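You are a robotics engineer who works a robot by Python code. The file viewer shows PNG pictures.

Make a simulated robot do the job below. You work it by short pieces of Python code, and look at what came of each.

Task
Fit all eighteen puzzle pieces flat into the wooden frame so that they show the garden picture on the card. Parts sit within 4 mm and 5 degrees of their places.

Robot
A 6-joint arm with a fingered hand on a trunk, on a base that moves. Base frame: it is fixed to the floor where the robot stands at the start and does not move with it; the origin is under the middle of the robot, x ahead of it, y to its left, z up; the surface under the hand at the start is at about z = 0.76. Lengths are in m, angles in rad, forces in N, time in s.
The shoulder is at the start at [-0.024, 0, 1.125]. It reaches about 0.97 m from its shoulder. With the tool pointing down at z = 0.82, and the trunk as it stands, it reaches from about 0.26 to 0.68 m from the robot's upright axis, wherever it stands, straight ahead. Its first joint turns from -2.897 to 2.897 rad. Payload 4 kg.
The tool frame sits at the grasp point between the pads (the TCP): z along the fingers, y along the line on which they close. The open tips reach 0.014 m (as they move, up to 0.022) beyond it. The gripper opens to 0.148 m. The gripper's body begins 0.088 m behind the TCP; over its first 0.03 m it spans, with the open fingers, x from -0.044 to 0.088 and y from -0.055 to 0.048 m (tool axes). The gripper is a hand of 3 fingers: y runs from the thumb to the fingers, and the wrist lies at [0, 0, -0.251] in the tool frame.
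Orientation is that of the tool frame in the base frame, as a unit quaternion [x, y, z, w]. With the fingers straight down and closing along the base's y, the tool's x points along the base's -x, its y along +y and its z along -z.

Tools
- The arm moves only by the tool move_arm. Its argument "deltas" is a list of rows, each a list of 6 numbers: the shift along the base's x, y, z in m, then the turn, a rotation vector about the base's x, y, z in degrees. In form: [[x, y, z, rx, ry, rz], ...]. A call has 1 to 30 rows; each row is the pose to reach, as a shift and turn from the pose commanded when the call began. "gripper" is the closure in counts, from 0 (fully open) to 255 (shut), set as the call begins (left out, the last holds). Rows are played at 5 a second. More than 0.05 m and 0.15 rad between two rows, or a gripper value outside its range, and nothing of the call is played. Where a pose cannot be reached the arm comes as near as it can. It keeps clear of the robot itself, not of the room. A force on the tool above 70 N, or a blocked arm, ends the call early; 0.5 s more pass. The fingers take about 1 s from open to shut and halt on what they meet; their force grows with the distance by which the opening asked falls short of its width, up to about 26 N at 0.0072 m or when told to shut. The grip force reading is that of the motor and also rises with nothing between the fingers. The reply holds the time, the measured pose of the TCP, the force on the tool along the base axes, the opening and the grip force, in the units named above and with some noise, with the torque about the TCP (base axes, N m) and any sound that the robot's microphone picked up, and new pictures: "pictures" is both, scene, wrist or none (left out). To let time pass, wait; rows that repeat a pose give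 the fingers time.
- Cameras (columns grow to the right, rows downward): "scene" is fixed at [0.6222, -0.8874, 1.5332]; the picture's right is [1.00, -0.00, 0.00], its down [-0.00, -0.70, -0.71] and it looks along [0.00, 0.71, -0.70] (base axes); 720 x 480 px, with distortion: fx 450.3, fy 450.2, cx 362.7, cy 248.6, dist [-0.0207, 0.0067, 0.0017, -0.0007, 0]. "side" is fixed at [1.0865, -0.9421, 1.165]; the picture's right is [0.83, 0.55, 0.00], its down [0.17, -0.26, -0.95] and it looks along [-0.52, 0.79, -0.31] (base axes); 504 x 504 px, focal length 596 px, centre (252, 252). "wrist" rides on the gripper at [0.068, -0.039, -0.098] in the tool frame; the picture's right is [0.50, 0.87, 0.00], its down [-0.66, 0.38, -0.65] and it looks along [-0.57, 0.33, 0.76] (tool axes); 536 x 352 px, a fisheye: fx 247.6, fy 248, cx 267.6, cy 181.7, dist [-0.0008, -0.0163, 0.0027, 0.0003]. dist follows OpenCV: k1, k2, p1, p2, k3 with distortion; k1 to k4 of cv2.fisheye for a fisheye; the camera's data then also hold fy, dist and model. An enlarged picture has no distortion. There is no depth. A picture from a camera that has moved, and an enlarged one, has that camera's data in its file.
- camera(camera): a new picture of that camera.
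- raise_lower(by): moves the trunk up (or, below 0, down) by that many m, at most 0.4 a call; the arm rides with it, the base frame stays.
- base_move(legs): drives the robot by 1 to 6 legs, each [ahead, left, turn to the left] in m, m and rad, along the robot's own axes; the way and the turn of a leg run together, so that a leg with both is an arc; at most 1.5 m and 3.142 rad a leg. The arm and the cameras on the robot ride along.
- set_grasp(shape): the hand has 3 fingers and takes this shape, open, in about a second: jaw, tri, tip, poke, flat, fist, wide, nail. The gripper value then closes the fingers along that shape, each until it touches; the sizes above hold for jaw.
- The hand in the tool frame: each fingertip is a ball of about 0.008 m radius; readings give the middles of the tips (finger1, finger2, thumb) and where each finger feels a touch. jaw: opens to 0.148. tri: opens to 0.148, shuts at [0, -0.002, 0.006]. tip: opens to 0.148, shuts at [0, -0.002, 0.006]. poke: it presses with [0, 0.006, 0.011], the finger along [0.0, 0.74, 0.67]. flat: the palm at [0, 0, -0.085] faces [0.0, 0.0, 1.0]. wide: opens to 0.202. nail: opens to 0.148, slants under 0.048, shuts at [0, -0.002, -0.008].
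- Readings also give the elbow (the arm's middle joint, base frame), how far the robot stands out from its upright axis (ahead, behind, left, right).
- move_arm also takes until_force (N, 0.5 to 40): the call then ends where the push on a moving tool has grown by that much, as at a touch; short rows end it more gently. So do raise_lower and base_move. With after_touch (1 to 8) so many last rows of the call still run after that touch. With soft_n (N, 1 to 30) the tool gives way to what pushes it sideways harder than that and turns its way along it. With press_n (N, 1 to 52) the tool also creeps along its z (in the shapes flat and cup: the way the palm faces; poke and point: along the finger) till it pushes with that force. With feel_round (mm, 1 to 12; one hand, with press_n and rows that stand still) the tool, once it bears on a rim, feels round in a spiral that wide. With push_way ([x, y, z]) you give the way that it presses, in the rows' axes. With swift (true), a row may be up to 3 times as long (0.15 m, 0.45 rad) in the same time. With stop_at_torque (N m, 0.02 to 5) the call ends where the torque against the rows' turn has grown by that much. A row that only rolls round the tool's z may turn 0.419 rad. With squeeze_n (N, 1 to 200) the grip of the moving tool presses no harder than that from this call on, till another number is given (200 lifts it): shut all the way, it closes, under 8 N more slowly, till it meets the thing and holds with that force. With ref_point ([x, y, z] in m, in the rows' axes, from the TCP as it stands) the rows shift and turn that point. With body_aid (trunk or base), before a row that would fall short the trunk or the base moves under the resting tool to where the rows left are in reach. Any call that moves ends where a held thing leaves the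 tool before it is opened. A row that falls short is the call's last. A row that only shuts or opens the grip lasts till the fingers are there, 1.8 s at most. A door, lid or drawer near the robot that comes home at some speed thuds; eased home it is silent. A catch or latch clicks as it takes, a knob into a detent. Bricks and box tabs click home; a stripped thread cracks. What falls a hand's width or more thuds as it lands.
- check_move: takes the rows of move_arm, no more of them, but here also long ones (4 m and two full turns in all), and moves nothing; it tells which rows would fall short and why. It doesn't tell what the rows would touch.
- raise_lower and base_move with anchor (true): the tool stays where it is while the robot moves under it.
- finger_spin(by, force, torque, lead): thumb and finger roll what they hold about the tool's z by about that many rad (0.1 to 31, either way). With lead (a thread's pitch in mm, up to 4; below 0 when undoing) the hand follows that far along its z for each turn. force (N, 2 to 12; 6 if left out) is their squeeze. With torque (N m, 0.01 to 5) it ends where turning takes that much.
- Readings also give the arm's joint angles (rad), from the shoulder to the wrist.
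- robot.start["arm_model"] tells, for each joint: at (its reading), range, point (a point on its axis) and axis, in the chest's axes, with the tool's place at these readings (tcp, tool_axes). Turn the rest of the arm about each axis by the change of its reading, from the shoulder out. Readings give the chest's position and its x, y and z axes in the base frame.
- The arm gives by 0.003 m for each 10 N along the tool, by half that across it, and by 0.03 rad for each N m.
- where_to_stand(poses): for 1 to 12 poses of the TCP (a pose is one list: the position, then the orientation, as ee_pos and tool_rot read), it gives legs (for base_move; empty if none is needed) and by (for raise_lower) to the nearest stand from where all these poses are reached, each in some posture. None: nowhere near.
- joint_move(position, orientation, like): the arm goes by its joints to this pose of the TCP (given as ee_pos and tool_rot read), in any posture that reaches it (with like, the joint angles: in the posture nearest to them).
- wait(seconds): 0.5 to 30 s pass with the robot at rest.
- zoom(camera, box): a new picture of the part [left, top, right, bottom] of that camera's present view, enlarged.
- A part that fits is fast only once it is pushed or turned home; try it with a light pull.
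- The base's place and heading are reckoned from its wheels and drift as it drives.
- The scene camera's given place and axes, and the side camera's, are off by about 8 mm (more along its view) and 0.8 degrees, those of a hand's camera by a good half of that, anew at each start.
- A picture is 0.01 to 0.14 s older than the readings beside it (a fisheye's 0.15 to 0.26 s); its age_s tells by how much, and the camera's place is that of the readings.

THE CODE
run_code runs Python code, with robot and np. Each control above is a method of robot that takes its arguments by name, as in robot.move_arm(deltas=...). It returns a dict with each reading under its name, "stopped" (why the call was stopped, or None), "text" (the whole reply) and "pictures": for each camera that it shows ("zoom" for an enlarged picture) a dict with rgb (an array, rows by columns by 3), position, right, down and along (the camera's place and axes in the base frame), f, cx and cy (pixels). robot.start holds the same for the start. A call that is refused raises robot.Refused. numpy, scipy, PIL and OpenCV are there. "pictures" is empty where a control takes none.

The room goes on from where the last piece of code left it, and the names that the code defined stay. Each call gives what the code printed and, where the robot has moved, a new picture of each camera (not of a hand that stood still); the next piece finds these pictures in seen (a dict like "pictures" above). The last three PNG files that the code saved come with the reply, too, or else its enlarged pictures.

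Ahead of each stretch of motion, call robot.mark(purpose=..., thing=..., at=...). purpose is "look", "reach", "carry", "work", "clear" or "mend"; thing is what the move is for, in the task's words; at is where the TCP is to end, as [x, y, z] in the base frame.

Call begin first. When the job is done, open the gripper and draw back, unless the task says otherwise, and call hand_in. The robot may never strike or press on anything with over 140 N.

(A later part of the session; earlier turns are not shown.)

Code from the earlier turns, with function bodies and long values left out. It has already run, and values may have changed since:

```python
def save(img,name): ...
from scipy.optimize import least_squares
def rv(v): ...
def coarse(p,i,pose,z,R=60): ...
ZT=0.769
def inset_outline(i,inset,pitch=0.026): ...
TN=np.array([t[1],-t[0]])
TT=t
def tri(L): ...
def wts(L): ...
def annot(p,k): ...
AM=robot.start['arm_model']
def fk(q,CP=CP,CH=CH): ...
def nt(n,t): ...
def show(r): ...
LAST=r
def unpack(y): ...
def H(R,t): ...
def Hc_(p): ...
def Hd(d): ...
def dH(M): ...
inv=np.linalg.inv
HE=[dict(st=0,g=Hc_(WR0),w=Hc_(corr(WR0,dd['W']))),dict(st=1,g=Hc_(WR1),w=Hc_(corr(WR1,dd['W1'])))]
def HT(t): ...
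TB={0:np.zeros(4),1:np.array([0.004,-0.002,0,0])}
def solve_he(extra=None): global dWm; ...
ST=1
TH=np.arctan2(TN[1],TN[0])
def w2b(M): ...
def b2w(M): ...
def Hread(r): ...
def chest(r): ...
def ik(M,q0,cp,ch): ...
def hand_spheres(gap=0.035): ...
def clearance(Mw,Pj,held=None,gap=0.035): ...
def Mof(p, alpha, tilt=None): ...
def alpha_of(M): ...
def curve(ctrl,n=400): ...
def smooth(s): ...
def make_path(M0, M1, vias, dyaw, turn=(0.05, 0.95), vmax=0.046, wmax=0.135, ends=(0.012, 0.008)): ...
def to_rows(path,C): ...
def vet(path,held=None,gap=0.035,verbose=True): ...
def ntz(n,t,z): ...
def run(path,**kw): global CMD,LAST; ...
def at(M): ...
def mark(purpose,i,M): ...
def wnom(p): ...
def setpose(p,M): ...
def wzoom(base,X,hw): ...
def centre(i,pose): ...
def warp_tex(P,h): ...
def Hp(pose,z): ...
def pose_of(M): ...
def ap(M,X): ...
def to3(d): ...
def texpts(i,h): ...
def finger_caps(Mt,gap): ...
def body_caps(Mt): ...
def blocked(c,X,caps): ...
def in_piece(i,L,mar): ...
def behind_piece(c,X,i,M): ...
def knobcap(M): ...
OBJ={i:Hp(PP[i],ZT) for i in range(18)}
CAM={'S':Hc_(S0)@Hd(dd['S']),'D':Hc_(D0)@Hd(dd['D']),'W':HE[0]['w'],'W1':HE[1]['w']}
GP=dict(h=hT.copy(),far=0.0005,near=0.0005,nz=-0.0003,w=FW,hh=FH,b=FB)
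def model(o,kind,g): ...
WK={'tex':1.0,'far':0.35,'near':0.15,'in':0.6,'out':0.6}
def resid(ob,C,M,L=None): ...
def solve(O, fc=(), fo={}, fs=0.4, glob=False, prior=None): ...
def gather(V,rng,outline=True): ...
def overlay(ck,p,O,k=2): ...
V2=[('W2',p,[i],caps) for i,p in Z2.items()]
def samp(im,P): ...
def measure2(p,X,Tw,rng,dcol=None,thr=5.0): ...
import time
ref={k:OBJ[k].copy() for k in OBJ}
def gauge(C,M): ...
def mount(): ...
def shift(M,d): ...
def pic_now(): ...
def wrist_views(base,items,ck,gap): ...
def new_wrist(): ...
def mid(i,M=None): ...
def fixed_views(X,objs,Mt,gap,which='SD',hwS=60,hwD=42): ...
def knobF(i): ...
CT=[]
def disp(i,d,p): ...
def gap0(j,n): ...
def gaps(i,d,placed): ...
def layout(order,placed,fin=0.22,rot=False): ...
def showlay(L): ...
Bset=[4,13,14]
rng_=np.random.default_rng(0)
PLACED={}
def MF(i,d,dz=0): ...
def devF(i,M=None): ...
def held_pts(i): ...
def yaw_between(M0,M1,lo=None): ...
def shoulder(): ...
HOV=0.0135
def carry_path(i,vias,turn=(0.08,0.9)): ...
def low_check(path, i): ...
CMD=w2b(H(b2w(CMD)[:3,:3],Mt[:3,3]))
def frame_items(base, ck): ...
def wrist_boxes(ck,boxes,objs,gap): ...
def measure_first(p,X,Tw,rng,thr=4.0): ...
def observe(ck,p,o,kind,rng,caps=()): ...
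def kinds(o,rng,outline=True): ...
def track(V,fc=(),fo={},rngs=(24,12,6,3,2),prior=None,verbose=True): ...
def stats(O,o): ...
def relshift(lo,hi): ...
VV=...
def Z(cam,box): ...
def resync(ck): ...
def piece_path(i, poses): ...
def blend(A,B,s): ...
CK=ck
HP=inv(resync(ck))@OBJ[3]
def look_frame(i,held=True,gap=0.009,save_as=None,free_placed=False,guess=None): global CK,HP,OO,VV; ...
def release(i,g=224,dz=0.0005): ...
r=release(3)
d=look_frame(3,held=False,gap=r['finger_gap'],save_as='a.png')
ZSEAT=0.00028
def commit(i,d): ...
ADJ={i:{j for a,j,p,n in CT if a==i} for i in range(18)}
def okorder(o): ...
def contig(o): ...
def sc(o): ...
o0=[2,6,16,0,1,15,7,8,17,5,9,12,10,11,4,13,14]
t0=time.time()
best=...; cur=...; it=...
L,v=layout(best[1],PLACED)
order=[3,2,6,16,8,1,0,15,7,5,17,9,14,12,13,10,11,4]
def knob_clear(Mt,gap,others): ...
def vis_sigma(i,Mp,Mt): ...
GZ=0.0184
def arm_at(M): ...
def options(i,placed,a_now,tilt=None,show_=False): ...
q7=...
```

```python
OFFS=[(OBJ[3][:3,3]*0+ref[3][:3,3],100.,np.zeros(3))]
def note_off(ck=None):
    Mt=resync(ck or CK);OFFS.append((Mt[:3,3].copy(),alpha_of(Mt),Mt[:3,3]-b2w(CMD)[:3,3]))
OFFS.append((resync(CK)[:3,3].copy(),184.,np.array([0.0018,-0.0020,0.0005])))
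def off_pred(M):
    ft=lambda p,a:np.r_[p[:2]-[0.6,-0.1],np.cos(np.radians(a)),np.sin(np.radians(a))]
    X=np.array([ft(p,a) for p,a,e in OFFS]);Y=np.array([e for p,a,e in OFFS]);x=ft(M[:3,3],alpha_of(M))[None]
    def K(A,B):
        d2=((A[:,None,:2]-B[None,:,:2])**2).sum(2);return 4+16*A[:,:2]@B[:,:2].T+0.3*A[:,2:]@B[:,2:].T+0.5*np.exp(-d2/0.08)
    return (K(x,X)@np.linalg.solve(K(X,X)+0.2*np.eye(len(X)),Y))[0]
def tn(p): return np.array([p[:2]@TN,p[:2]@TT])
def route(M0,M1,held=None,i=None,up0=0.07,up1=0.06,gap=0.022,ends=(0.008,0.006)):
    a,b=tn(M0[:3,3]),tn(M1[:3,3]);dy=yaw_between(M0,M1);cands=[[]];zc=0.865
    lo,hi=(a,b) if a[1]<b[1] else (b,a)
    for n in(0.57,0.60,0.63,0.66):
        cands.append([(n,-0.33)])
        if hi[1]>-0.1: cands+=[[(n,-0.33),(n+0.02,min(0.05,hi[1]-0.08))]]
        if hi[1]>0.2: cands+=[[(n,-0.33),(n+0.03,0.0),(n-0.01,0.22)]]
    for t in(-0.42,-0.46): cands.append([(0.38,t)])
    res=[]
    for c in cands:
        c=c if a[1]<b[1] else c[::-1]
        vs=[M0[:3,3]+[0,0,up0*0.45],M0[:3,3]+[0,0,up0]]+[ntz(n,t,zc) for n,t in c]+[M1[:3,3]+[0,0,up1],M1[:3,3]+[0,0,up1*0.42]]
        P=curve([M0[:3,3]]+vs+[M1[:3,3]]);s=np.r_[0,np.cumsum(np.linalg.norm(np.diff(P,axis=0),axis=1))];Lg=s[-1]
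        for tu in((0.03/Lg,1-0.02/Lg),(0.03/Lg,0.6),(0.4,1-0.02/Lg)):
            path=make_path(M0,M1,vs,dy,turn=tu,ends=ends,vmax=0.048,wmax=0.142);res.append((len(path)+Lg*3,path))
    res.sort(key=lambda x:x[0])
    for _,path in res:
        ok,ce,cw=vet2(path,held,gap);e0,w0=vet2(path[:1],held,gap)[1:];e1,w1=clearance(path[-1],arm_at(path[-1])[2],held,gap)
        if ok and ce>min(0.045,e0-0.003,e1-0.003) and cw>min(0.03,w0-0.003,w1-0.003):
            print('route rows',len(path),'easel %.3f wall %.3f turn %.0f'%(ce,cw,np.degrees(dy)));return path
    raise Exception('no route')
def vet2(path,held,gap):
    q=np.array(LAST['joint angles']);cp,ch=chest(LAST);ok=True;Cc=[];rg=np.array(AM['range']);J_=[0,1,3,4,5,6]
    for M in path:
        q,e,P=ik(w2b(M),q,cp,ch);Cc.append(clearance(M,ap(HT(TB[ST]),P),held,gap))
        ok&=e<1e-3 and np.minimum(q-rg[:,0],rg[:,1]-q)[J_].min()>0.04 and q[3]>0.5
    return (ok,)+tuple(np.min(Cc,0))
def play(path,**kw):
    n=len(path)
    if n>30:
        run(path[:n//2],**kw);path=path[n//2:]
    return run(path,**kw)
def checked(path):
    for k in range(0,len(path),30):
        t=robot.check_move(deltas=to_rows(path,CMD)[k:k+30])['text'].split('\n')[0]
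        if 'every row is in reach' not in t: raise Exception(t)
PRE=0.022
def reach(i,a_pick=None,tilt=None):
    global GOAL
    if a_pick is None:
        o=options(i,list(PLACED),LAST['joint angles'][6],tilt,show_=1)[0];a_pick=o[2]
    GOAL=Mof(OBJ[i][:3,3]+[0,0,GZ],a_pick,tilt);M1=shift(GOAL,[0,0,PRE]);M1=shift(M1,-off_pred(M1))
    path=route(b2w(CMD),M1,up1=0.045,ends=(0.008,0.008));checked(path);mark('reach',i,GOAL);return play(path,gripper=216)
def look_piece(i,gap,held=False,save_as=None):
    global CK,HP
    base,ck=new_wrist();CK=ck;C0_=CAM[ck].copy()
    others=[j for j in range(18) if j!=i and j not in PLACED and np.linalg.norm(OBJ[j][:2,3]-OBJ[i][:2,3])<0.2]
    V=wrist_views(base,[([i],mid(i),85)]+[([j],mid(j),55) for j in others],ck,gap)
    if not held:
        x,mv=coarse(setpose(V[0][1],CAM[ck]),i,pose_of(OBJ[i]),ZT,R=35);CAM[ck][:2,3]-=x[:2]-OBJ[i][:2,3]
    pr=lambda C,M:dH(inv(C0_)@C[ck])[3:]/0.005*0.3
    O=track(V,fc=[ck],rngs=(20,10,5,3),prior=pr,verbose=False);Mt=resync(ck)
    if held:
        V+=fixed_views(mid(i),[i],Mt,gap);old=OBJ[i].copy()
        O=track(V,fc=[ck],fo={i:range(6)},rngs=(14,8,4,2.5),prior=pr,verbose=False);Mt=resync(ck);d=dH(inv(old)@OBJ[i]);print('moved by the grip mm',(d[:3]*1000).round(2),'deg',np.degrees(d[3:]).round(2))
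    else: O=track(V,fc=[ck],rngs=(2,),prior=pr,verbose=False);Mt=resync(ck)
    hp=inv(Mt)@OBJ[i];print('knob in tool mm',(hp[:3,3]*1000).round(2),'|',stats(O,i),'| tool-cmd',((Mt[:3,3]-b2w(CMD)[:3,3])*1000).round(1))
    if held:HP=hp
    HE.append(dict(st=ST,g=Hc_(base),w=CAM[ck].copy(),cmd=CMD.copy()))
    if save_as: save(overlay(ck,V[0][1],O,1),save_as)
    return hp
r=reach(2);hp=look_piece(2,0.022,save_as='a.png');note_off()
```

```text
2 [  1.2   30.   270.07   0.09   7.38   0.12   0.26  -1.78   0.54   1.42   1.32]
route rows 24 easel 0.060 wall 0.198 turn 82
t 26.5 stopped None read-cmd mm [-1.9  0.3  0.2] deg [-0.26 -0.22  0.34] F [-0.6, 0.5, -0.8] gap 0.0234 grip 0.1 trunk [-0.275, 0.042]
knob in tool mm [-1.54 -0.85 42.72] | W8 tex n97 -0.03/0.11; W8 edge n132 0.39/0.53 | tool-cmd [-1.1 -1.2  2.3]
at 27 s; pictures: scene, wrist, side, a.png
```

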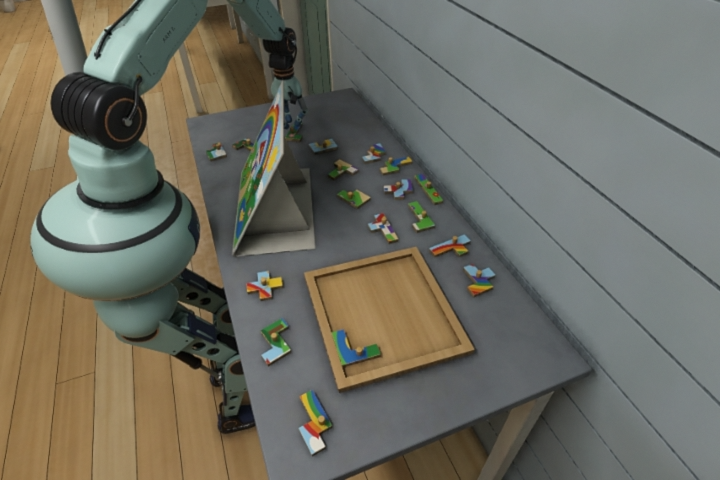

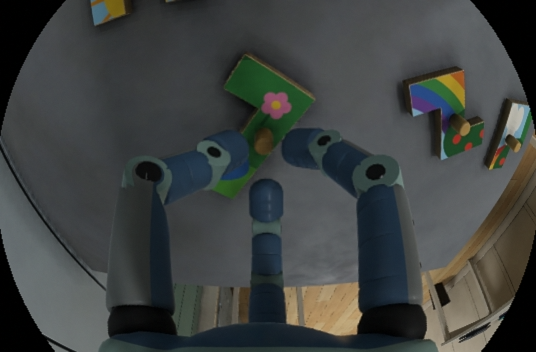

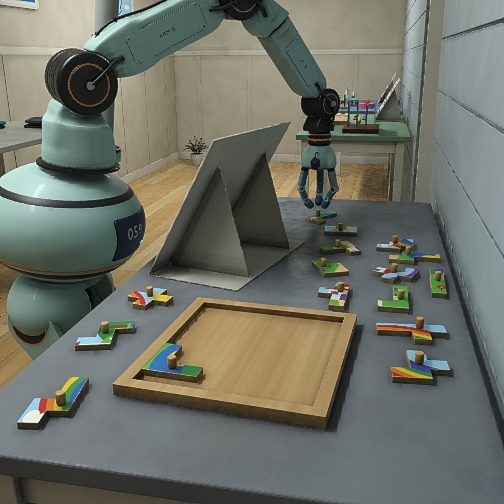

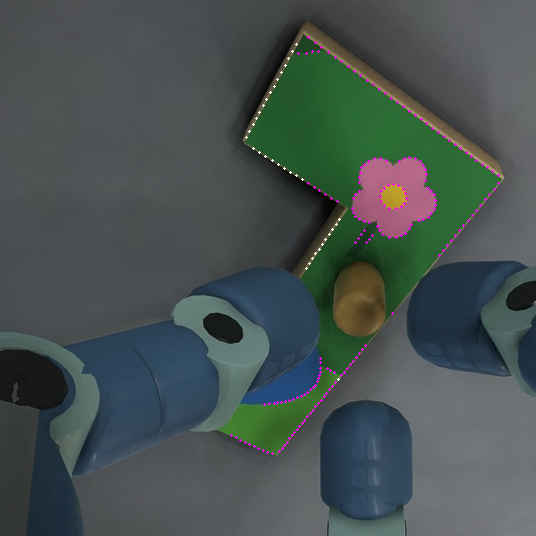

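```python
TO={i:np.zeros(4) for i in range(18)};_tex={i:texpts(i,GP['h']) for i in range(18)}
def texpts(i,h=None):
    L,T_=_tex[i];t=TO[i];R=rv([0,0,t[2]]);return L@R.T*(1+t[3])+[t[0],t[1],0],T_@R.T
def tie_print(i,V):
    # offset of the print against the outline, from close wrist views
    O=[x for x in gather([(a,b,[i],d) for a,b,c,d in V if i in c and a[0]=='W'],2.5)];M=OBJ[i];t0=TO[i].copy()
    def f(y):
        TO[i]=t0+y[6:];M2=M@Hd(y[:6])
        return np.concatenate([resid(x,CAM[x['ck']],M2,texpts(i)[0][x['idx']] if x['kind']=='tex' else None) for x in O]+[y[3:5]/0.003*0.5,TO[i]/[0.0003,0.0003,0.006,0.003]*0.7,y[:3]/0.002])
    s=least_squares(f,np.zeros(10),x_scale=1e-3,loss='cauchy',f_scale=0.4);f(s.x)
    # keep the print where it was seen
    d=TO[i]-t0;OBJ[i]=M@inv(H(rv([0,0,d[2]]),[d[0],d[1],0]))
    print('print offset',(TO[i]*1000).round(2),np.median(np.abs(s.fun)).round(2))
def look_piece(i,gap,held=False,save_as=None):
    global CK,HP,VV
    base,ck=new_wrist();CK=ck;C0_=CAM[ck].copy()
    others=[j for j in range(18) if j!=i and j not in PLACED and np.linalg.norm(OBJ[j][:2,3]-OBJ[i][:2,3])<0.2]
    V=wrist_views(base,[([i],mid(i),85)]+[([j],mid(j),55) for j in others],ck,gap)
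    if not held:
        x,mv=coarse(setpose(V[0][1],CAM[ck]),i,pose_of(OBJ[i]),ZT,R=35);CAM[ck][:2,3]-=x[:2]-OBJ[i][:2,3]
    o0={j:OBJ[j].copy() for j in others}
    pr=lambda C,M:np.concatenate([dH(inv(C0_)@C[ck])[3:]/0.005*0.3]+[dH(inv(o0[j])@M[j])[[0,1,5]]/[0.0002,0.0002,0.003]*(0.05 if j==1 else 0.7) for j in others])
    fo={j:[0,1,5] for j in others}
    O=track(V,fc=[ck],rngs=(20,10,5),prior=pr,verbose=False);Mt=resync(ck)
    if held:
        V+=fixed_views(mid(i),[i],Mt,gap);old=OBJ[i].copy()
        O=track(V,fc=[ck],fo={i:range(6)},rngs=(14,8,4,2.5),prior=pr,verbose=False);Mt=resync(ck);d=dH(inv(old)@OBJ[i]);print('moved by the grip mm',(d[:3]*1000).round(2),'deg',np.degrees(d[3:]).round(2))
    else:
        O=track(V,fc=[ck],fo=fo,rngs=(3,),prior=pr,verbose=False);tie_print(i,V);O=track(V,fc=[ck],fo=fo,rngs=(2,),prior=pr,verbose=False);Mt=resync(ck)
    hp=inv(Mt)@OBJ[i];print('knob in tool mm',(hp[:3,3]*1000).round(2),'|',stats(O,i),'| tool-cmd',((Mt[:3,3]-b2w(CMD)[:3,3])*1000).round(1))
    if held:HP=hp
    HE.append(dict(st=ST,g=Hc_(base),w=CAM[ck].copy(),cmd=CMD.copy()));VV=V
    if save_as: save(overlay(ck,V[0][1],O,1),save_as)
    return hp
OFFS.pop();hp=look_piece(2,0.022,save_as='a.png');note_off()
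def descend(i,dz=0):
    Mt=resync(CK);C=b2w(CMD);e=OBJ[i][:3,3]+[0,0,GZ+dz]-Mt[:3,3]
    assert np.linalg.norm(e[:2])<0.008 and -0.035<e[2]<-0.01,e
    path=[shift(C,e*[a,a,b]) for a,b in((0.8,0.2),(1,0.55),(1,0.85),(1,1))]
    mark('reach',i,shift(C,e));return run(path,until_force=5)
def close(i,sq=12):
    r=run([b2w(CMD)],gripper=255,squeeze_n=sq);print(r.get('touch'));return r
r=descend(2)
if not r['stopped']:
    r=close(2);hp=look_piece(2,0.009,held=True,save_as='b.png')
```

```text
print offset [0.01 0.03 2.45 2.66] 0.11
knob in tool mm [-1.69 -0.79 42.97] | W9 tex n97 -0.00/0.08; W9 edge n131 0.18/0.33 | tool-cmd [-1.1 -1.3  2.6]
t 27.9 stopped None read-cmd mm [-0.4 -0.4  1.7] deg [-0.26 -0.22  0.18] F [0.2, 0.2, 2.5] gap 0.0238 grip 0.0 trunk [-0.275, 0.042]
t 29.2 stopped None read-cmd mm [-0.5 -0.6  1.2] deg [-0.26 -0.22  0.18] F [-0.2, 0.6, -0.8] gap 0.0093 grip 12.2 trunk [-0.275, 0.042]
[[0.005, 0.0029, 0.006], [-0.0043, 0.0029, 0.0049], [0.0001, -0.0063, 0.005]]
moved by the grip mm [-0.65 -0.77 -0.12] deg [-0.03  0.39 -0.97]
knob in tool mm [-0.53 -0.66 16.46] | D tex n66 0.13/0.18; D edge n126 0.18/0.22; S tex n56 -0.01/0.10; S edge n87 0.29/0.29; W10 tex n77 0.04/0.16; W10 edge n92 -0.06/0.17 | tool-cmd [-1.1 -1.1  0.5]
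at 29 s; pictures: scene, wrist, side, a.png, b.png
```

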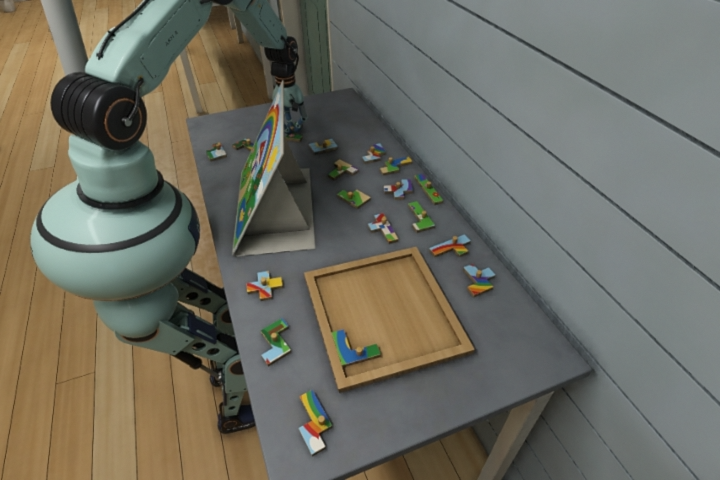

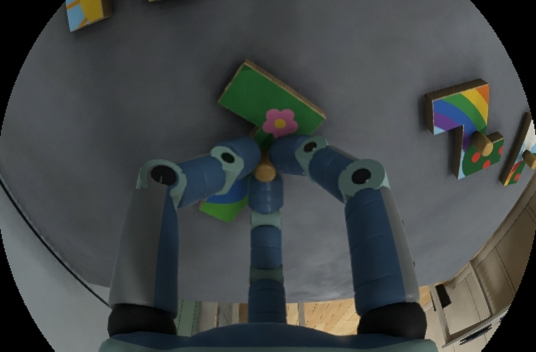

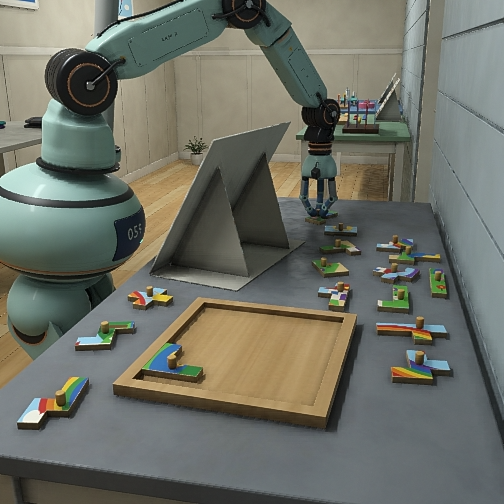

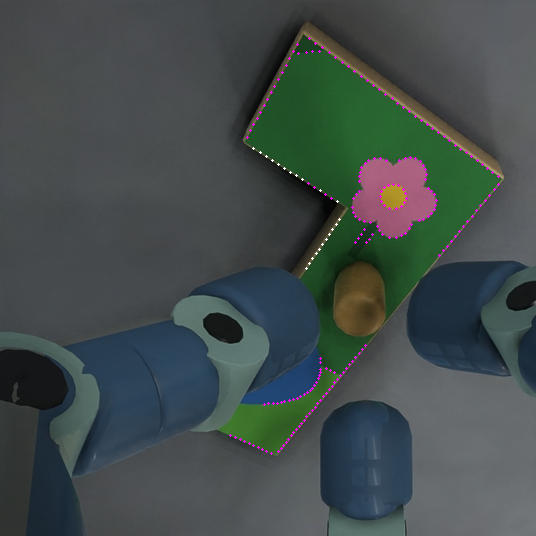

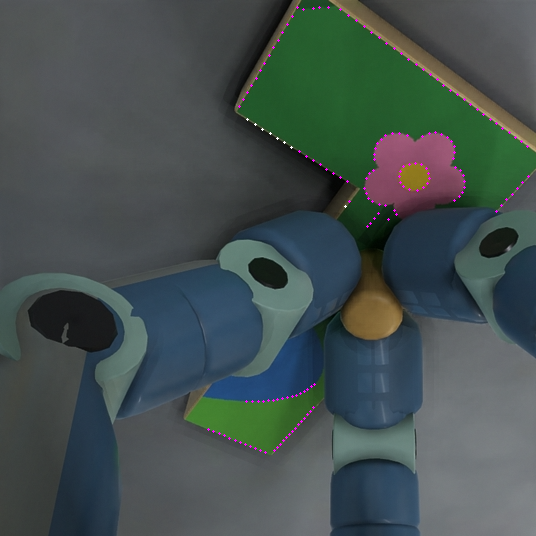

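```python
OFFS.pop();note_off()
def carry(i):
    global PLAN
    PLAN=layout([j for j in order if j not in PLACED],PLACED,rot=True)[0][i];print('plan',PLAN)
    M1=MF(i,PLAN['ins'],HOV)@inv(HP);M1=shift(M1,-off_pred(M1))
    path=route(b2w(CMD),M1,held_pts(i),i,up0=0.075,up1=0.07,gap=0.012,ends=(0.008,0.004));lc=low_check(path,i);print('over knobs %.3f'%lc);assert lc>0.008
    checked(path);mark('carry',i,shift(M1,[0,0,-HOV]));r=play(path)
    if not r['stopped']:
        r2=robot.wait(seconds=0.5);globals()['LAST']=r2
    return r
r=carry(2);d=look_frame(2,save_as='a.png');note_off();print(gaps(2,d,PLACED))
```

```text
plan {'fin': array([ 0.0722, -0.032 , -0.    ]), 'ins': array([ 0.0722, -0.032 , -0.    ]), 'c': np.float64(0.9852679550854293)}
route rows 35 easel 0.048 wall 0.192 turn -239
over knobs 0.014
t 33.1 stopped None read-cmd mm [ 0.1 -1.5  0.2] deg [ 0.11 -0.03 -0.04] F [-0.8, 0.6, 0.0] gap 0.01 grip 12.0 trunk [-0.275, 0.042]
t 37.1 stopped None read-cmd mm [-0.4 -0.5  0.4] deg [-0.03  0.06  0.11] F [-0.5, 0.1, -0.5] gap 0.0102 grip 12.3 trunk [-0.275, 0.042]
fit 0.12 1095
change in hand mm [ 0.09  0.01 -0.03] deg [-0.92  0.07  0.52]
piece 2 dev mm [0.6  1.15] yaw deg 0.58 z 13.03 tilt [-0.05  0.8 ]
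D tex n61 0.10/0.21; D edge n102 -0.07/0.21; S tex n25 0.10/0.11; S edge n72 -0.01/0.12; W11 tex n119 0.07/0.15; W11 edge n192 -0.05/0.21
tool-cmd mm [ 2.98 -1.69 -0.07] deg [-0.07 -0.15  0.07]
{(3, 'D'): 1.95, ('F', 'R'): -0.2, (3, 'L'): 1.38, ('F', 'D'): 2.03}
at 38 s; pictures: scene, wrist, side, a.png
```

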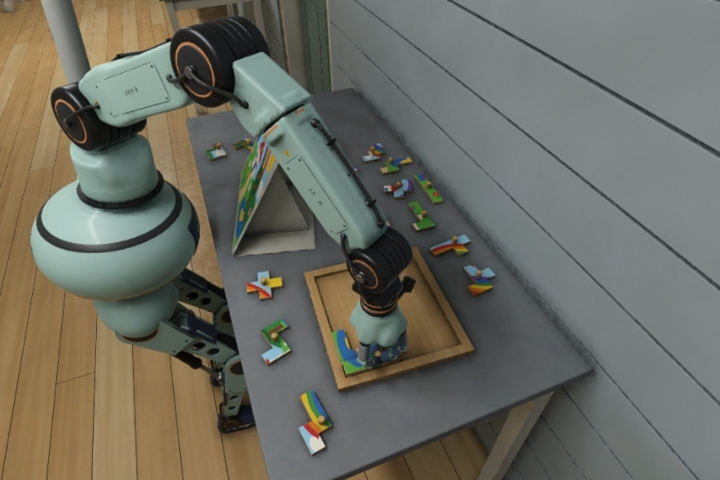

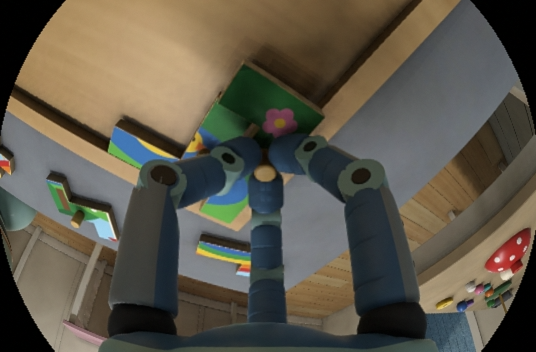

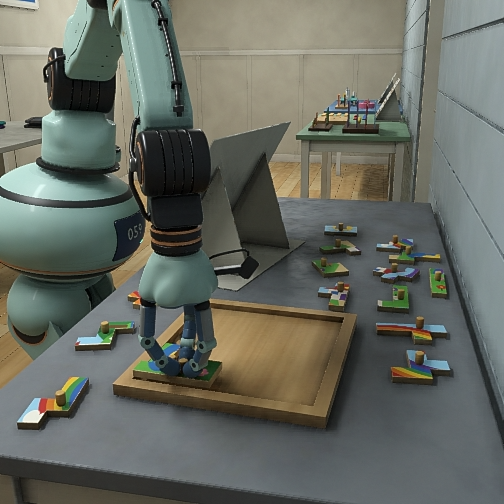

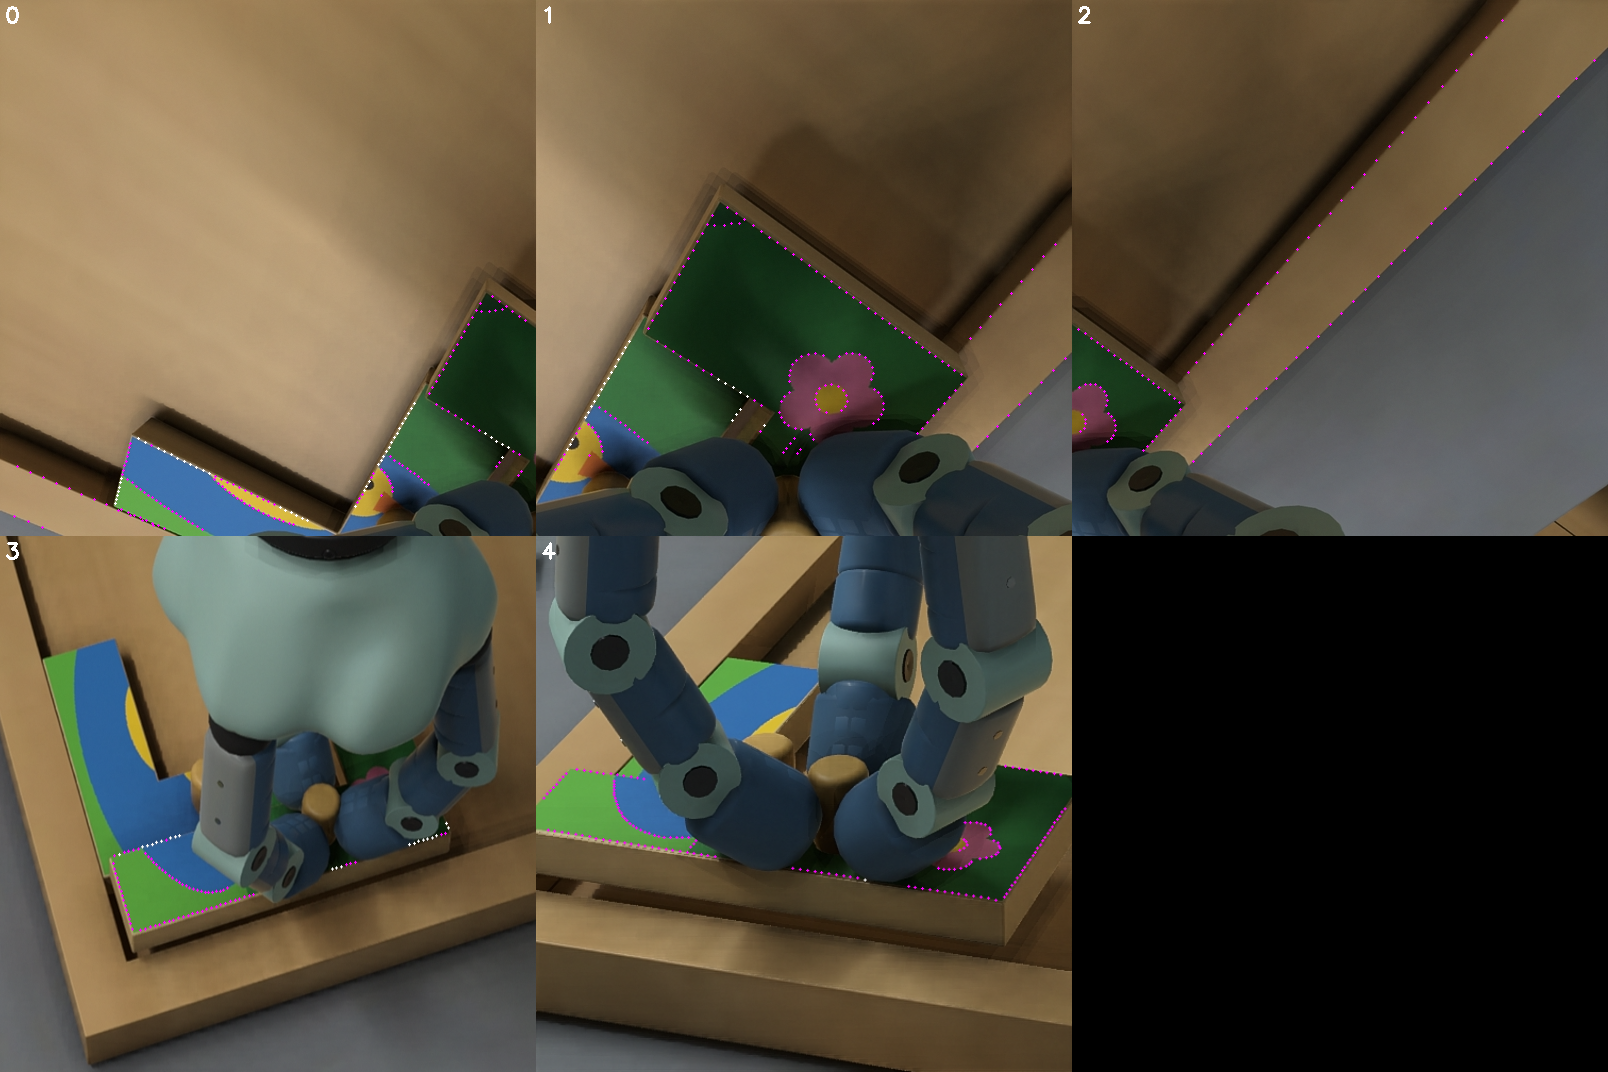

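```python
def refresh(i,objs=None,V=None):
    # let the laid neighbours shift in the fit, in case they were nudged
    V=V or VV;objs=objs or [j for j in PLACED if j!=i and j in ADJ[i]];o0={j:OBJ[j].copy() for j in objs}
    V=[(a,b,(['F']+[j for j in PLACED if j!=i]+[i]),d) for a,b,c,d in V]
    pr=lambda C,M:np.concatenate([np.zeros(1)]+[dH(inv(o0[j])@M[j])[[0,1,5]]/[0.0002,0.0002,0.004]*0.5 for j in objs])
    fo={j:[0,1,5] for j in objs};fo[i]=range(6)
    O=track(V,fc=[CK],fo=fo,rngs=(3,2),prior=pr,verbose=False)
    for j in objs:
        d=devF(j)[0];print(' laid',j,d[:2].round(2),'%.2f'%np.degrees(d[2]),'was',PLACED[j][:2].round(2),'%.2f'%np.degrees(PLACED[j][2]));PLACED[j]=d
    return O
tie_print(3,VV+V2[:1]);refresh(2)
def insert(i,press=0.0003,uf=4):
    global PLAN
    PLAN=layout([j for j in order if j not in PLACED],PLACED,rot=True)[0][i];ins,fin=PLAN['ins'],PLAN['fin'];print('plan',PLAN,gaps(i,ins,PLACED))
    d,z,t=devF(i);A=MF(i,ins,min(0.0128,max(z/1000,0.012)))
    big=np.linalg.norm(d[:2]-ins[:2])>2 or abs(d[2]-ins[2])>0.025
    poses=([blend(OBJ[i],A,0.55)] if big else [])+[A,MF(i,ins,0.0114),MF(i,ins,0.0098),MF(i,ins,0.0072),MF(i,ins*0.7+fin*0.3,0.0045),MF(i,fin,0.002),MF(i,fin,0.0006),MF(i,fin,ZSEAT-press)]
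    path=piece_path(i,poses);mark('carry',i,path[-1]);return run(path,until_force=uf)
r=insert(2);d=look_frame(2,save_as='a.png');print(gaps(2,d,PLACED))
```

```text
print offset [-0.22 -0.3  -1.79 -2.5 ] 0.12
 laid 3 [-0.2  -0.51] -0.03 was [-0.39 -0.65] -0.05
plan {'fin': array([ 0.1596, -0.1194, -0.    ]), 'ins': array([ 0.1596, -0.1194, -0.    ]), 'c': np.float64(0.8978691074636641)} {(3, 'D'): 0.94, ('F', 'R'): 0.9, (3, 'L'): 0.9, ('F', 'D'): 0.9}
t 39.5 stopped None read-cmd mm [ 0.3 -0.7  1.4] deg [-0.03  0.07  0.03] F [0.1, 1.2, 0.4] gap 0.0104 grip 12.0 trunk [-0.275, 0.042]
fit 0.18 1087
change in hand mm [ 0.13 -0.1  -0.43] deg [-0.09  0.11  0.18]
piece 2 dev mm [0.12 0.  ] yaw deg -0.04 z 1.05 tilt [0.32 0.13]
D tex n62 -0.05/0.26; D edge n109 -0.08/0.40; S tex n25 0.21/0.21; S edge n72 0.33/0.34; W12 tex n118 -0.03/0.22; W12 edge n191 -0.13/0.34
tool-cmd mm [ 3.11 -1.54  1.44] deg [ 0.13 -0.01 -0.12]
{(3, 'D'): 1.08, ('F', 'R'): 0.91, (3, 'L'): 0.85, ('F', 'D'): 1.01}
at 40 s; pictures: scene, wrist, side, a.png
```

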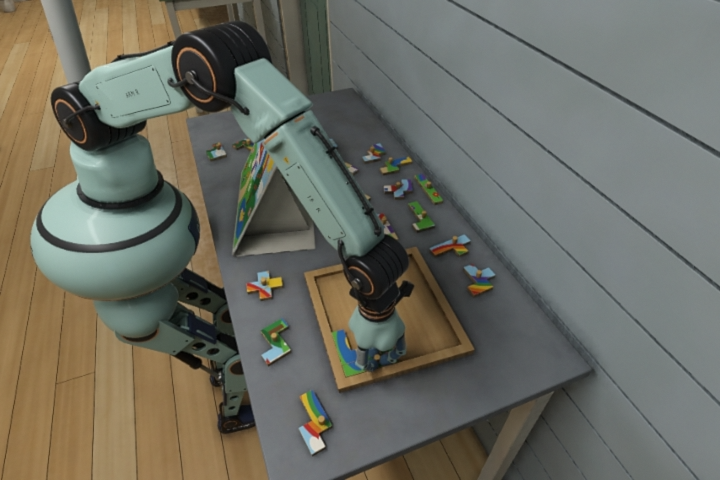

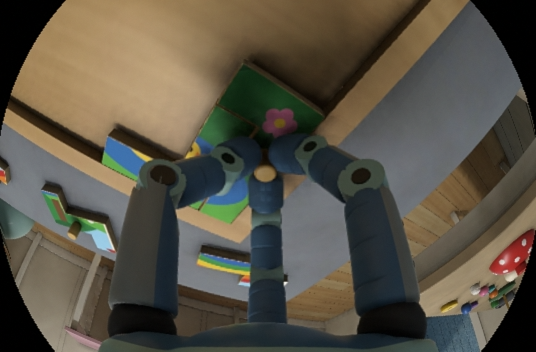

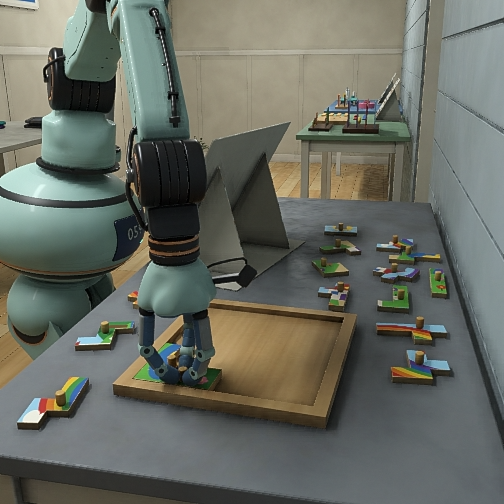

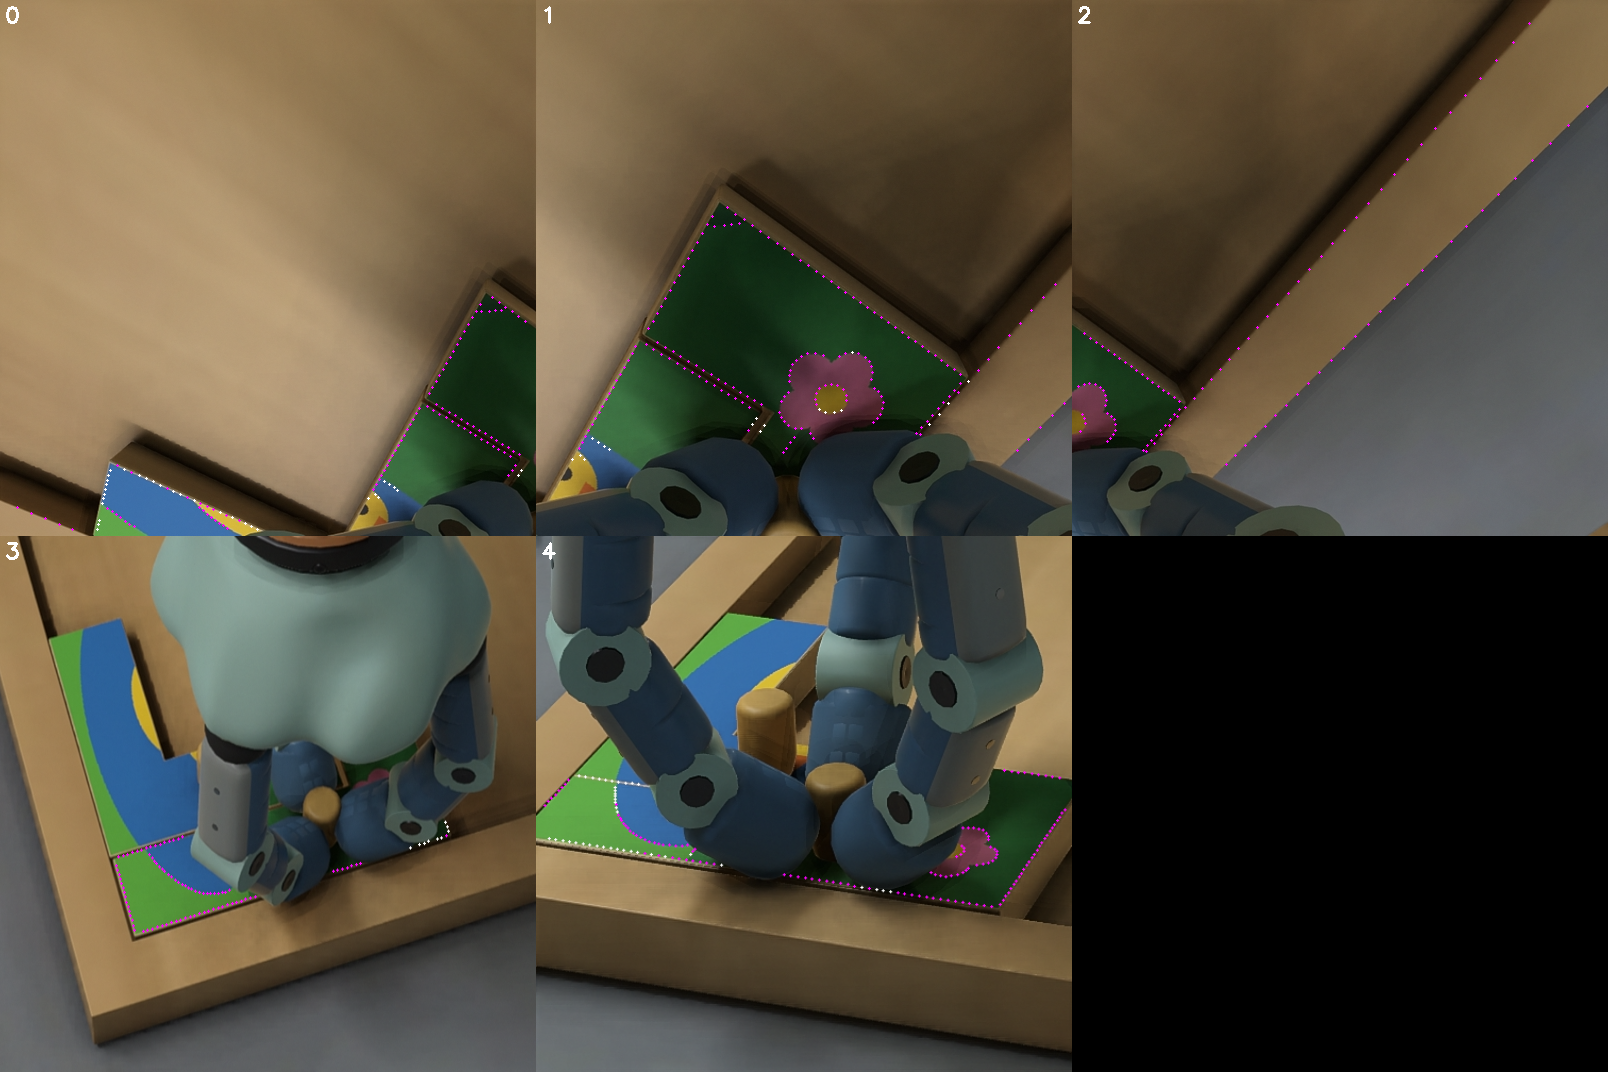

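```python
def finish(i,dz=0.001,g=216):
    r=release(i,g,dz);d=look_frame(i,held=False,gap=r['finger_gap'],save_as='a.png');z,t=devF(i)[1:]
    if abs(z-0.28)<0.5 and np.abs(t).max()<0.6:
        refresh(i);d=devF(i)[0];commit(i,d);print('LAID',i,d[:2].round(2),'%.2f'%np.degrees(d[2]),gaps(i,d,PLACED));return True
    print('NOT FLAT');return False
finish(2)
```

```text
t 40.2 stopped None read-cmd mm [-0.3  0.6  1. ] deg [-0.03  0.07  0.03] F [-1.0, 0.2, 0.1] gap 0.015 grip 0.0 trunk [-0.275, 0.042]
None [[0.0117, 0.007, 0.0068], [-0.012, 0.0074, 0.0046], [-0.0007, -0.0146, 0.0054]]
fit 0.19 1049
piece 2 dev mm [0.1  0.01] yaw deg 0.29 z 0.49 tilt [-0.2   0.22]
D tex n48 -0.03/0.26; D edge n105 0.05/0.38; S tex n23 0.04/0.11; S edge n68 0.16/0.19; W13 tex n126 -0.06/0.28; W13 edge n189 -0.15/0.31
tool-cmd mm [ 3.12 -1.55  0.7 ] deg [ 0.15 -0.16 -0.01]
 laid 3 [-0.25 -0.61] -0.21 was [-0.2  -0.51] -0.03
LAID 2 [0.1  0.01] 0.29 {(3, 'D'): 0.94, ('F', 'R'): 0.63, (3, 'L'): 0.71, ('F', 'D'): 0.96}
at 40 s; pictures: scene, wrist, side, a.png
```

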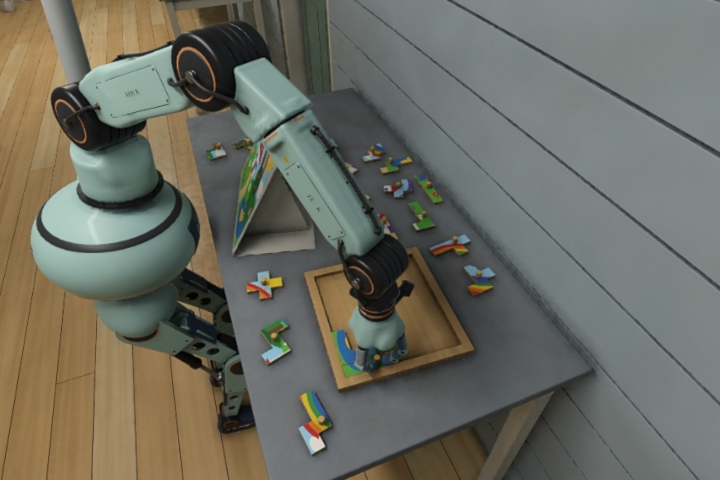

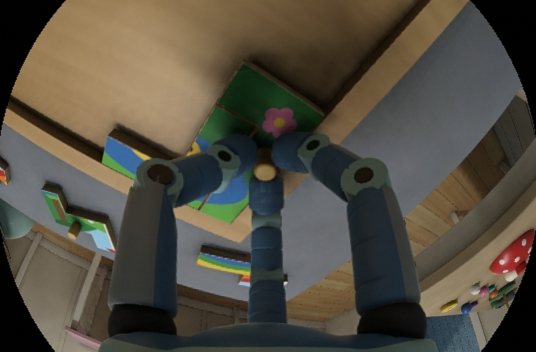

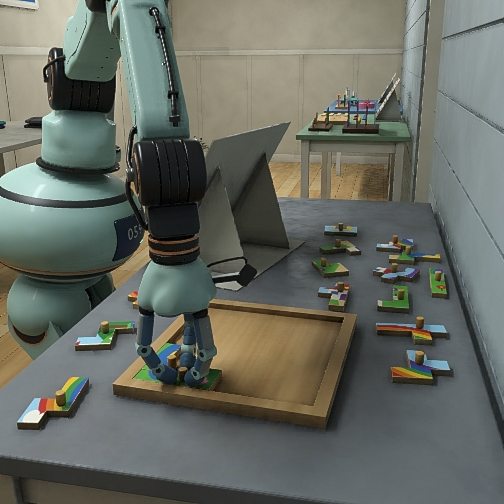

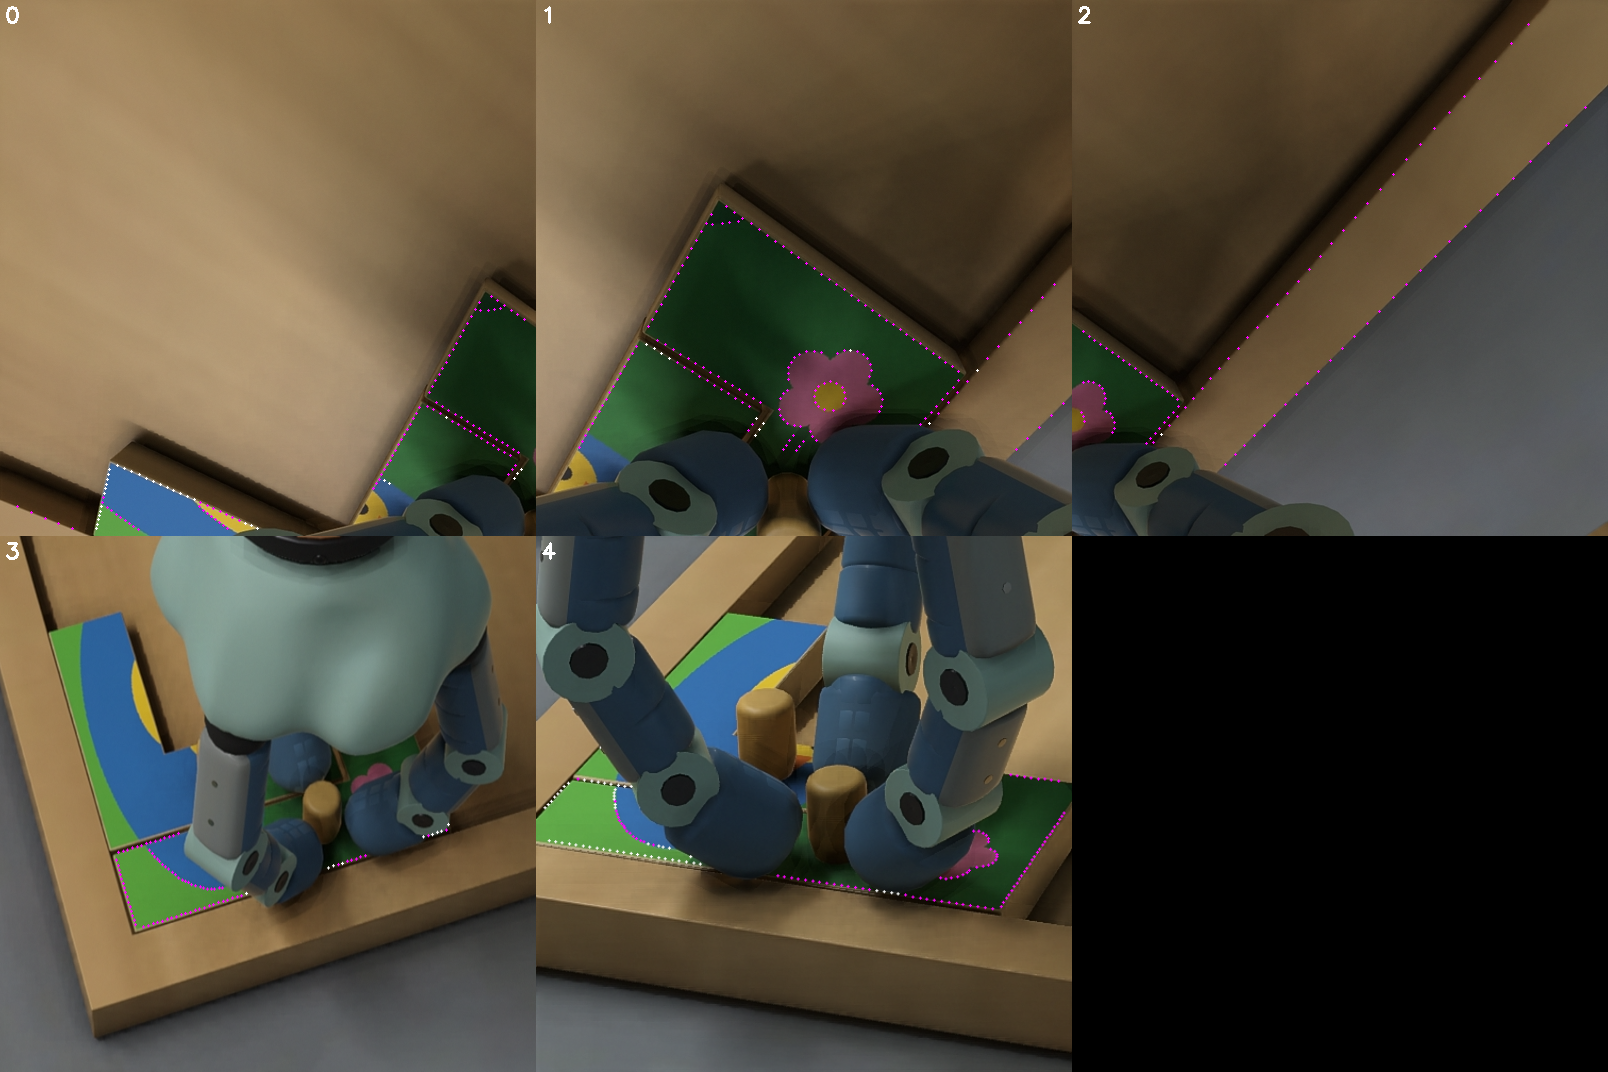

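```python
def options(i,placed,a_now,tilt=None,show_=False):
    Mp=MF(i,np.zeros(3),ZSEAT);dth=np.degrees(pose_of(Mp)[2]-pose_of(OBJ[i])[2]);out=[]
    others=[MF(j,np.zeros(3),0)[:3,3] for j in placed if j!=i];Mn=b2w(CMD)
    az=lambda M:np.arctan2(*(w2b(M)[:2,3]-shoulder())[::-1]);dist=np.linalg.norm(OBJ[i][:2,3]-Mp[:2,3]);free=1.0+dist*2.2
    for a in range(0,360,10):
        Mg=Mof(OBJ[i][:3,3]+[0,0,GZ],a-dth,tilt);Mt=Mp@inv(OBJ[i])@Mg
        qg,eg,Pg=arm_at(Mg);qt,et,Pt=arm_at(Mt)
        if max(abs(qg[6]),abs(qt[6]))>2.8 or max(eg,et)>1e-3:continue
        ce,cw=clearance(Mg,Pg,gap=0.022);ce2,_=clearance(Mt,Pt,gap=0.022);kc=knob_clear(Mt,0.022,others)
        if min(ce,ce2)<0.03 or cw<(0.025 if tilt is None else 0.003) or kc<0.002:continue
        sg_=vis_sigma(i,shift(Mp,[0,0,0.0135]),shift(Mt,[0,0,0.0135]));t1=abs(a_now-qg[6]+az(Mg)-az(Mn));t2=abs(qg[6]-qt[6]+az(Mt)-az(Mg))
        out.append((sg_*10+0.05*t1+0.3*max(t1-free,0)+0.05*t2+0.3*max(t2-free,0)+1.0*(t2>3.6)+0.12*max(0,6-kc*1000),a,(a-dth)%360,sg_,kc*1000,ce,cw,qg[6],qt[6],np.degrees(t1),np.degrees(t2)))
    out.sort()
    if show_:
        for o in out[:show_]:print(i,np.round(o,2))
    return out
def reach(i,a_pick=None,tilt=None):
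    global GOAL
    if a_pick is None:
        o=options(i,list(PLACED),LAST['joint angles'][6],tilt,show_=1)[0];a_pick=o[2]
    GOAL=Mof(OBJ[i][:3,3]+[0,0,GZ],a_pick,tilt);M1=shift(GOAL,[0,0,PRE]);M1=shift(M1,-off_pred(M1))
    path=route(b2w(CMD),M1,up1=0.045,ends=(0.006,0.003));checked(path);mark('reach',i,GOAL);return play(path,gripper=216)
def descend(i,dz=0):
    Mt=resync(CK);C=b2w(CMD);e=OBJ[i][:3,3]+[0,0,GZ+dz]-Mt[:3,3]
    zm=OBJ[i][2,3]+GZ+dz-(C[2,3]+off_pred(C)[2]);print('down by picture %.1f by model %.1f'%(e[2]*1000,zm*1000));e[2]=np.clip(zm,e[2],e[2]+0.002)
    assert np.linalg.norm(e[:2])<0.008 and -0.035<e[2]<-0.01,e
    path=[shift(C,e*[a,a,b]) for a,b in((0.8,0.2),(1,0.55),(1,0.85),(1,1))]
    mark('reach',i,shift(C,e));return run(path,until_force=5)
def survey(save_as=None,free_frame=True):
    Mt=b2w(CMD);caps=finger_caps(Mt,0.02)+body_caps(Mt);objs=['F']+list(PLACED);V=[]
    for u,v in((-.075,-.065),(.075,-.065),(-.075,.065),(.075,.065),(0,0)): V+=fixed_views(ap(OBJ['F'],np.array([[u,v,0]]))[0],objs,Mt,0.02,hwS=63,hwD=50)
    fo={j:[0,1,5] for j in PLACED};old=dict(PLACED);F0=OBJ['F'].copy()
    O=gather(V,2.5);O=[x for x in O if x['kind']!='edge']
    for x in O:
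        if x['kind']=='in':x['w']=0.01
    # the frame: has it moved?
    Of=[x for x in O if x['o']=='F'];solve(Of,fo={'F':[0,1,5]},fs=0.3);dF=dH(inv(F0)@OBJ['F'])
    if np.abs(dF[:2]).max()<0.0003 and abs(dF[5])<0.002: OBJ['F']=F0
    print('frame moved',(dF[[0,1,5]]*1000).round(2))
    for j in PLACED:
        for rng in(5,2.5):
            Oj=gather([(a,b,[j],d) for a,b,c,d in V],rng,outline=rng<3)
            for x in Oj:
                if x['kind']=='edge':x['w']=0.3
            s=solve(Oj,fo={j:[0,1,5]},fs=0.3)
        d=devF(j)[0];PLACED[j]=d;ch=np.r_[d[:2]-old[j][:2],np.degrees(d[2]-old[j][2])]
        print('  %d: %.2f %.2f %.2f°'%(j,d[0],d[1],np.degrees(d[2])),('change %s'%ch.round(2)) if np.abs(ch).max()>0.12 else '','res %.2f'%np.median(np.abs(s.fun)) if np.median(np.abs(s.fun))>0.15 else '',end=';')
    print()
    if save_as: save(Z('scene',[290,235,490,400])['rgb'],save_as)
def grab(i,**kw):
    r=reach(i,**kw)
    if r['stopped']:raise Exception(r['text'])
    look_piece(i,0.022,save_as='a.png');r=descend(i)
    if r['stopped']:raise Exception(r['text'])
    r=close(i);look_piece(i,0.009,held=True,save_as='b.png');note_off()
grab(6);survey()
```

```text
6 [  1.01  70.   162.09   0.08  33.03   0.1    0.04  -0.55  -0.13 123.33  82.08]
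route rows 23 easel 0.115 wall 0.039 turn 131
t 45.3 stopped None read-cmd mm [-1.4 -1.1  1.1] deg [ 0.11 -0.03 -0.07] F [0.7, 0.0, 0.3] gap 0.0234 grip 0.0 trunk [-0.275, 0.042]
print offset [-0.07  0.04 -1.46  1.11] 0.07
knob in tool mm [-0.51 -0.49 41.84] | W14 tex n60 0.03/0.07; W14 edge n63 0.27/0.27 | tool-cmd [0.1 0.2 1.6]
down by picture -23.4 by model -22.0
t 46.6 stopped None read-cmd mm [-0.5 -0.1  0.1] deg [ 0.11 -0.03 -0.07] F [-0.1, -0.1, 0.3] gap 0.0234 grip 0.1 trunk [-0.275, 0.042]
t 48.1 stopped None read-cmd mm [-0.5 -0.   0.2] deg [-0.03 -0.11 -0.07] F [1.5, 0.4, 0.0] gap 0.0083 grip 8.2 trunk [-0.275, 0.042]
[[0.0036, 0.0039, 0.0053], [-0.0058, 0.0038, 0.0049], [0.0004, -0.0041, 0.0047]]
moved by the grip mm [1.53 0.85 0.54] deg [-0.15  0.31 -0.74]
knob in tool mm [-0.54  1.64 17.87] | D tex n67 0.04/0.13; D edge n111 -0.06/0.23; S tex n71 -0.00/0.05; S edge n98 -0.02/0.28; W15 tex n20 0.01/0.07; W15 edge n32 0.03/0.19 | tool-cmd [0.  0.2 0.2]
frame moved [-0.05 -0.02  0.01]
  3: -0.10 -0.41 0.15° change [0.16 0.2  0.36] ;  2: -0.08 -0.06 0.24° change [-0.18 -0.06 -0.05] ;
at 48 s; pictures: scene, wrist, side, a.png, b.png
```

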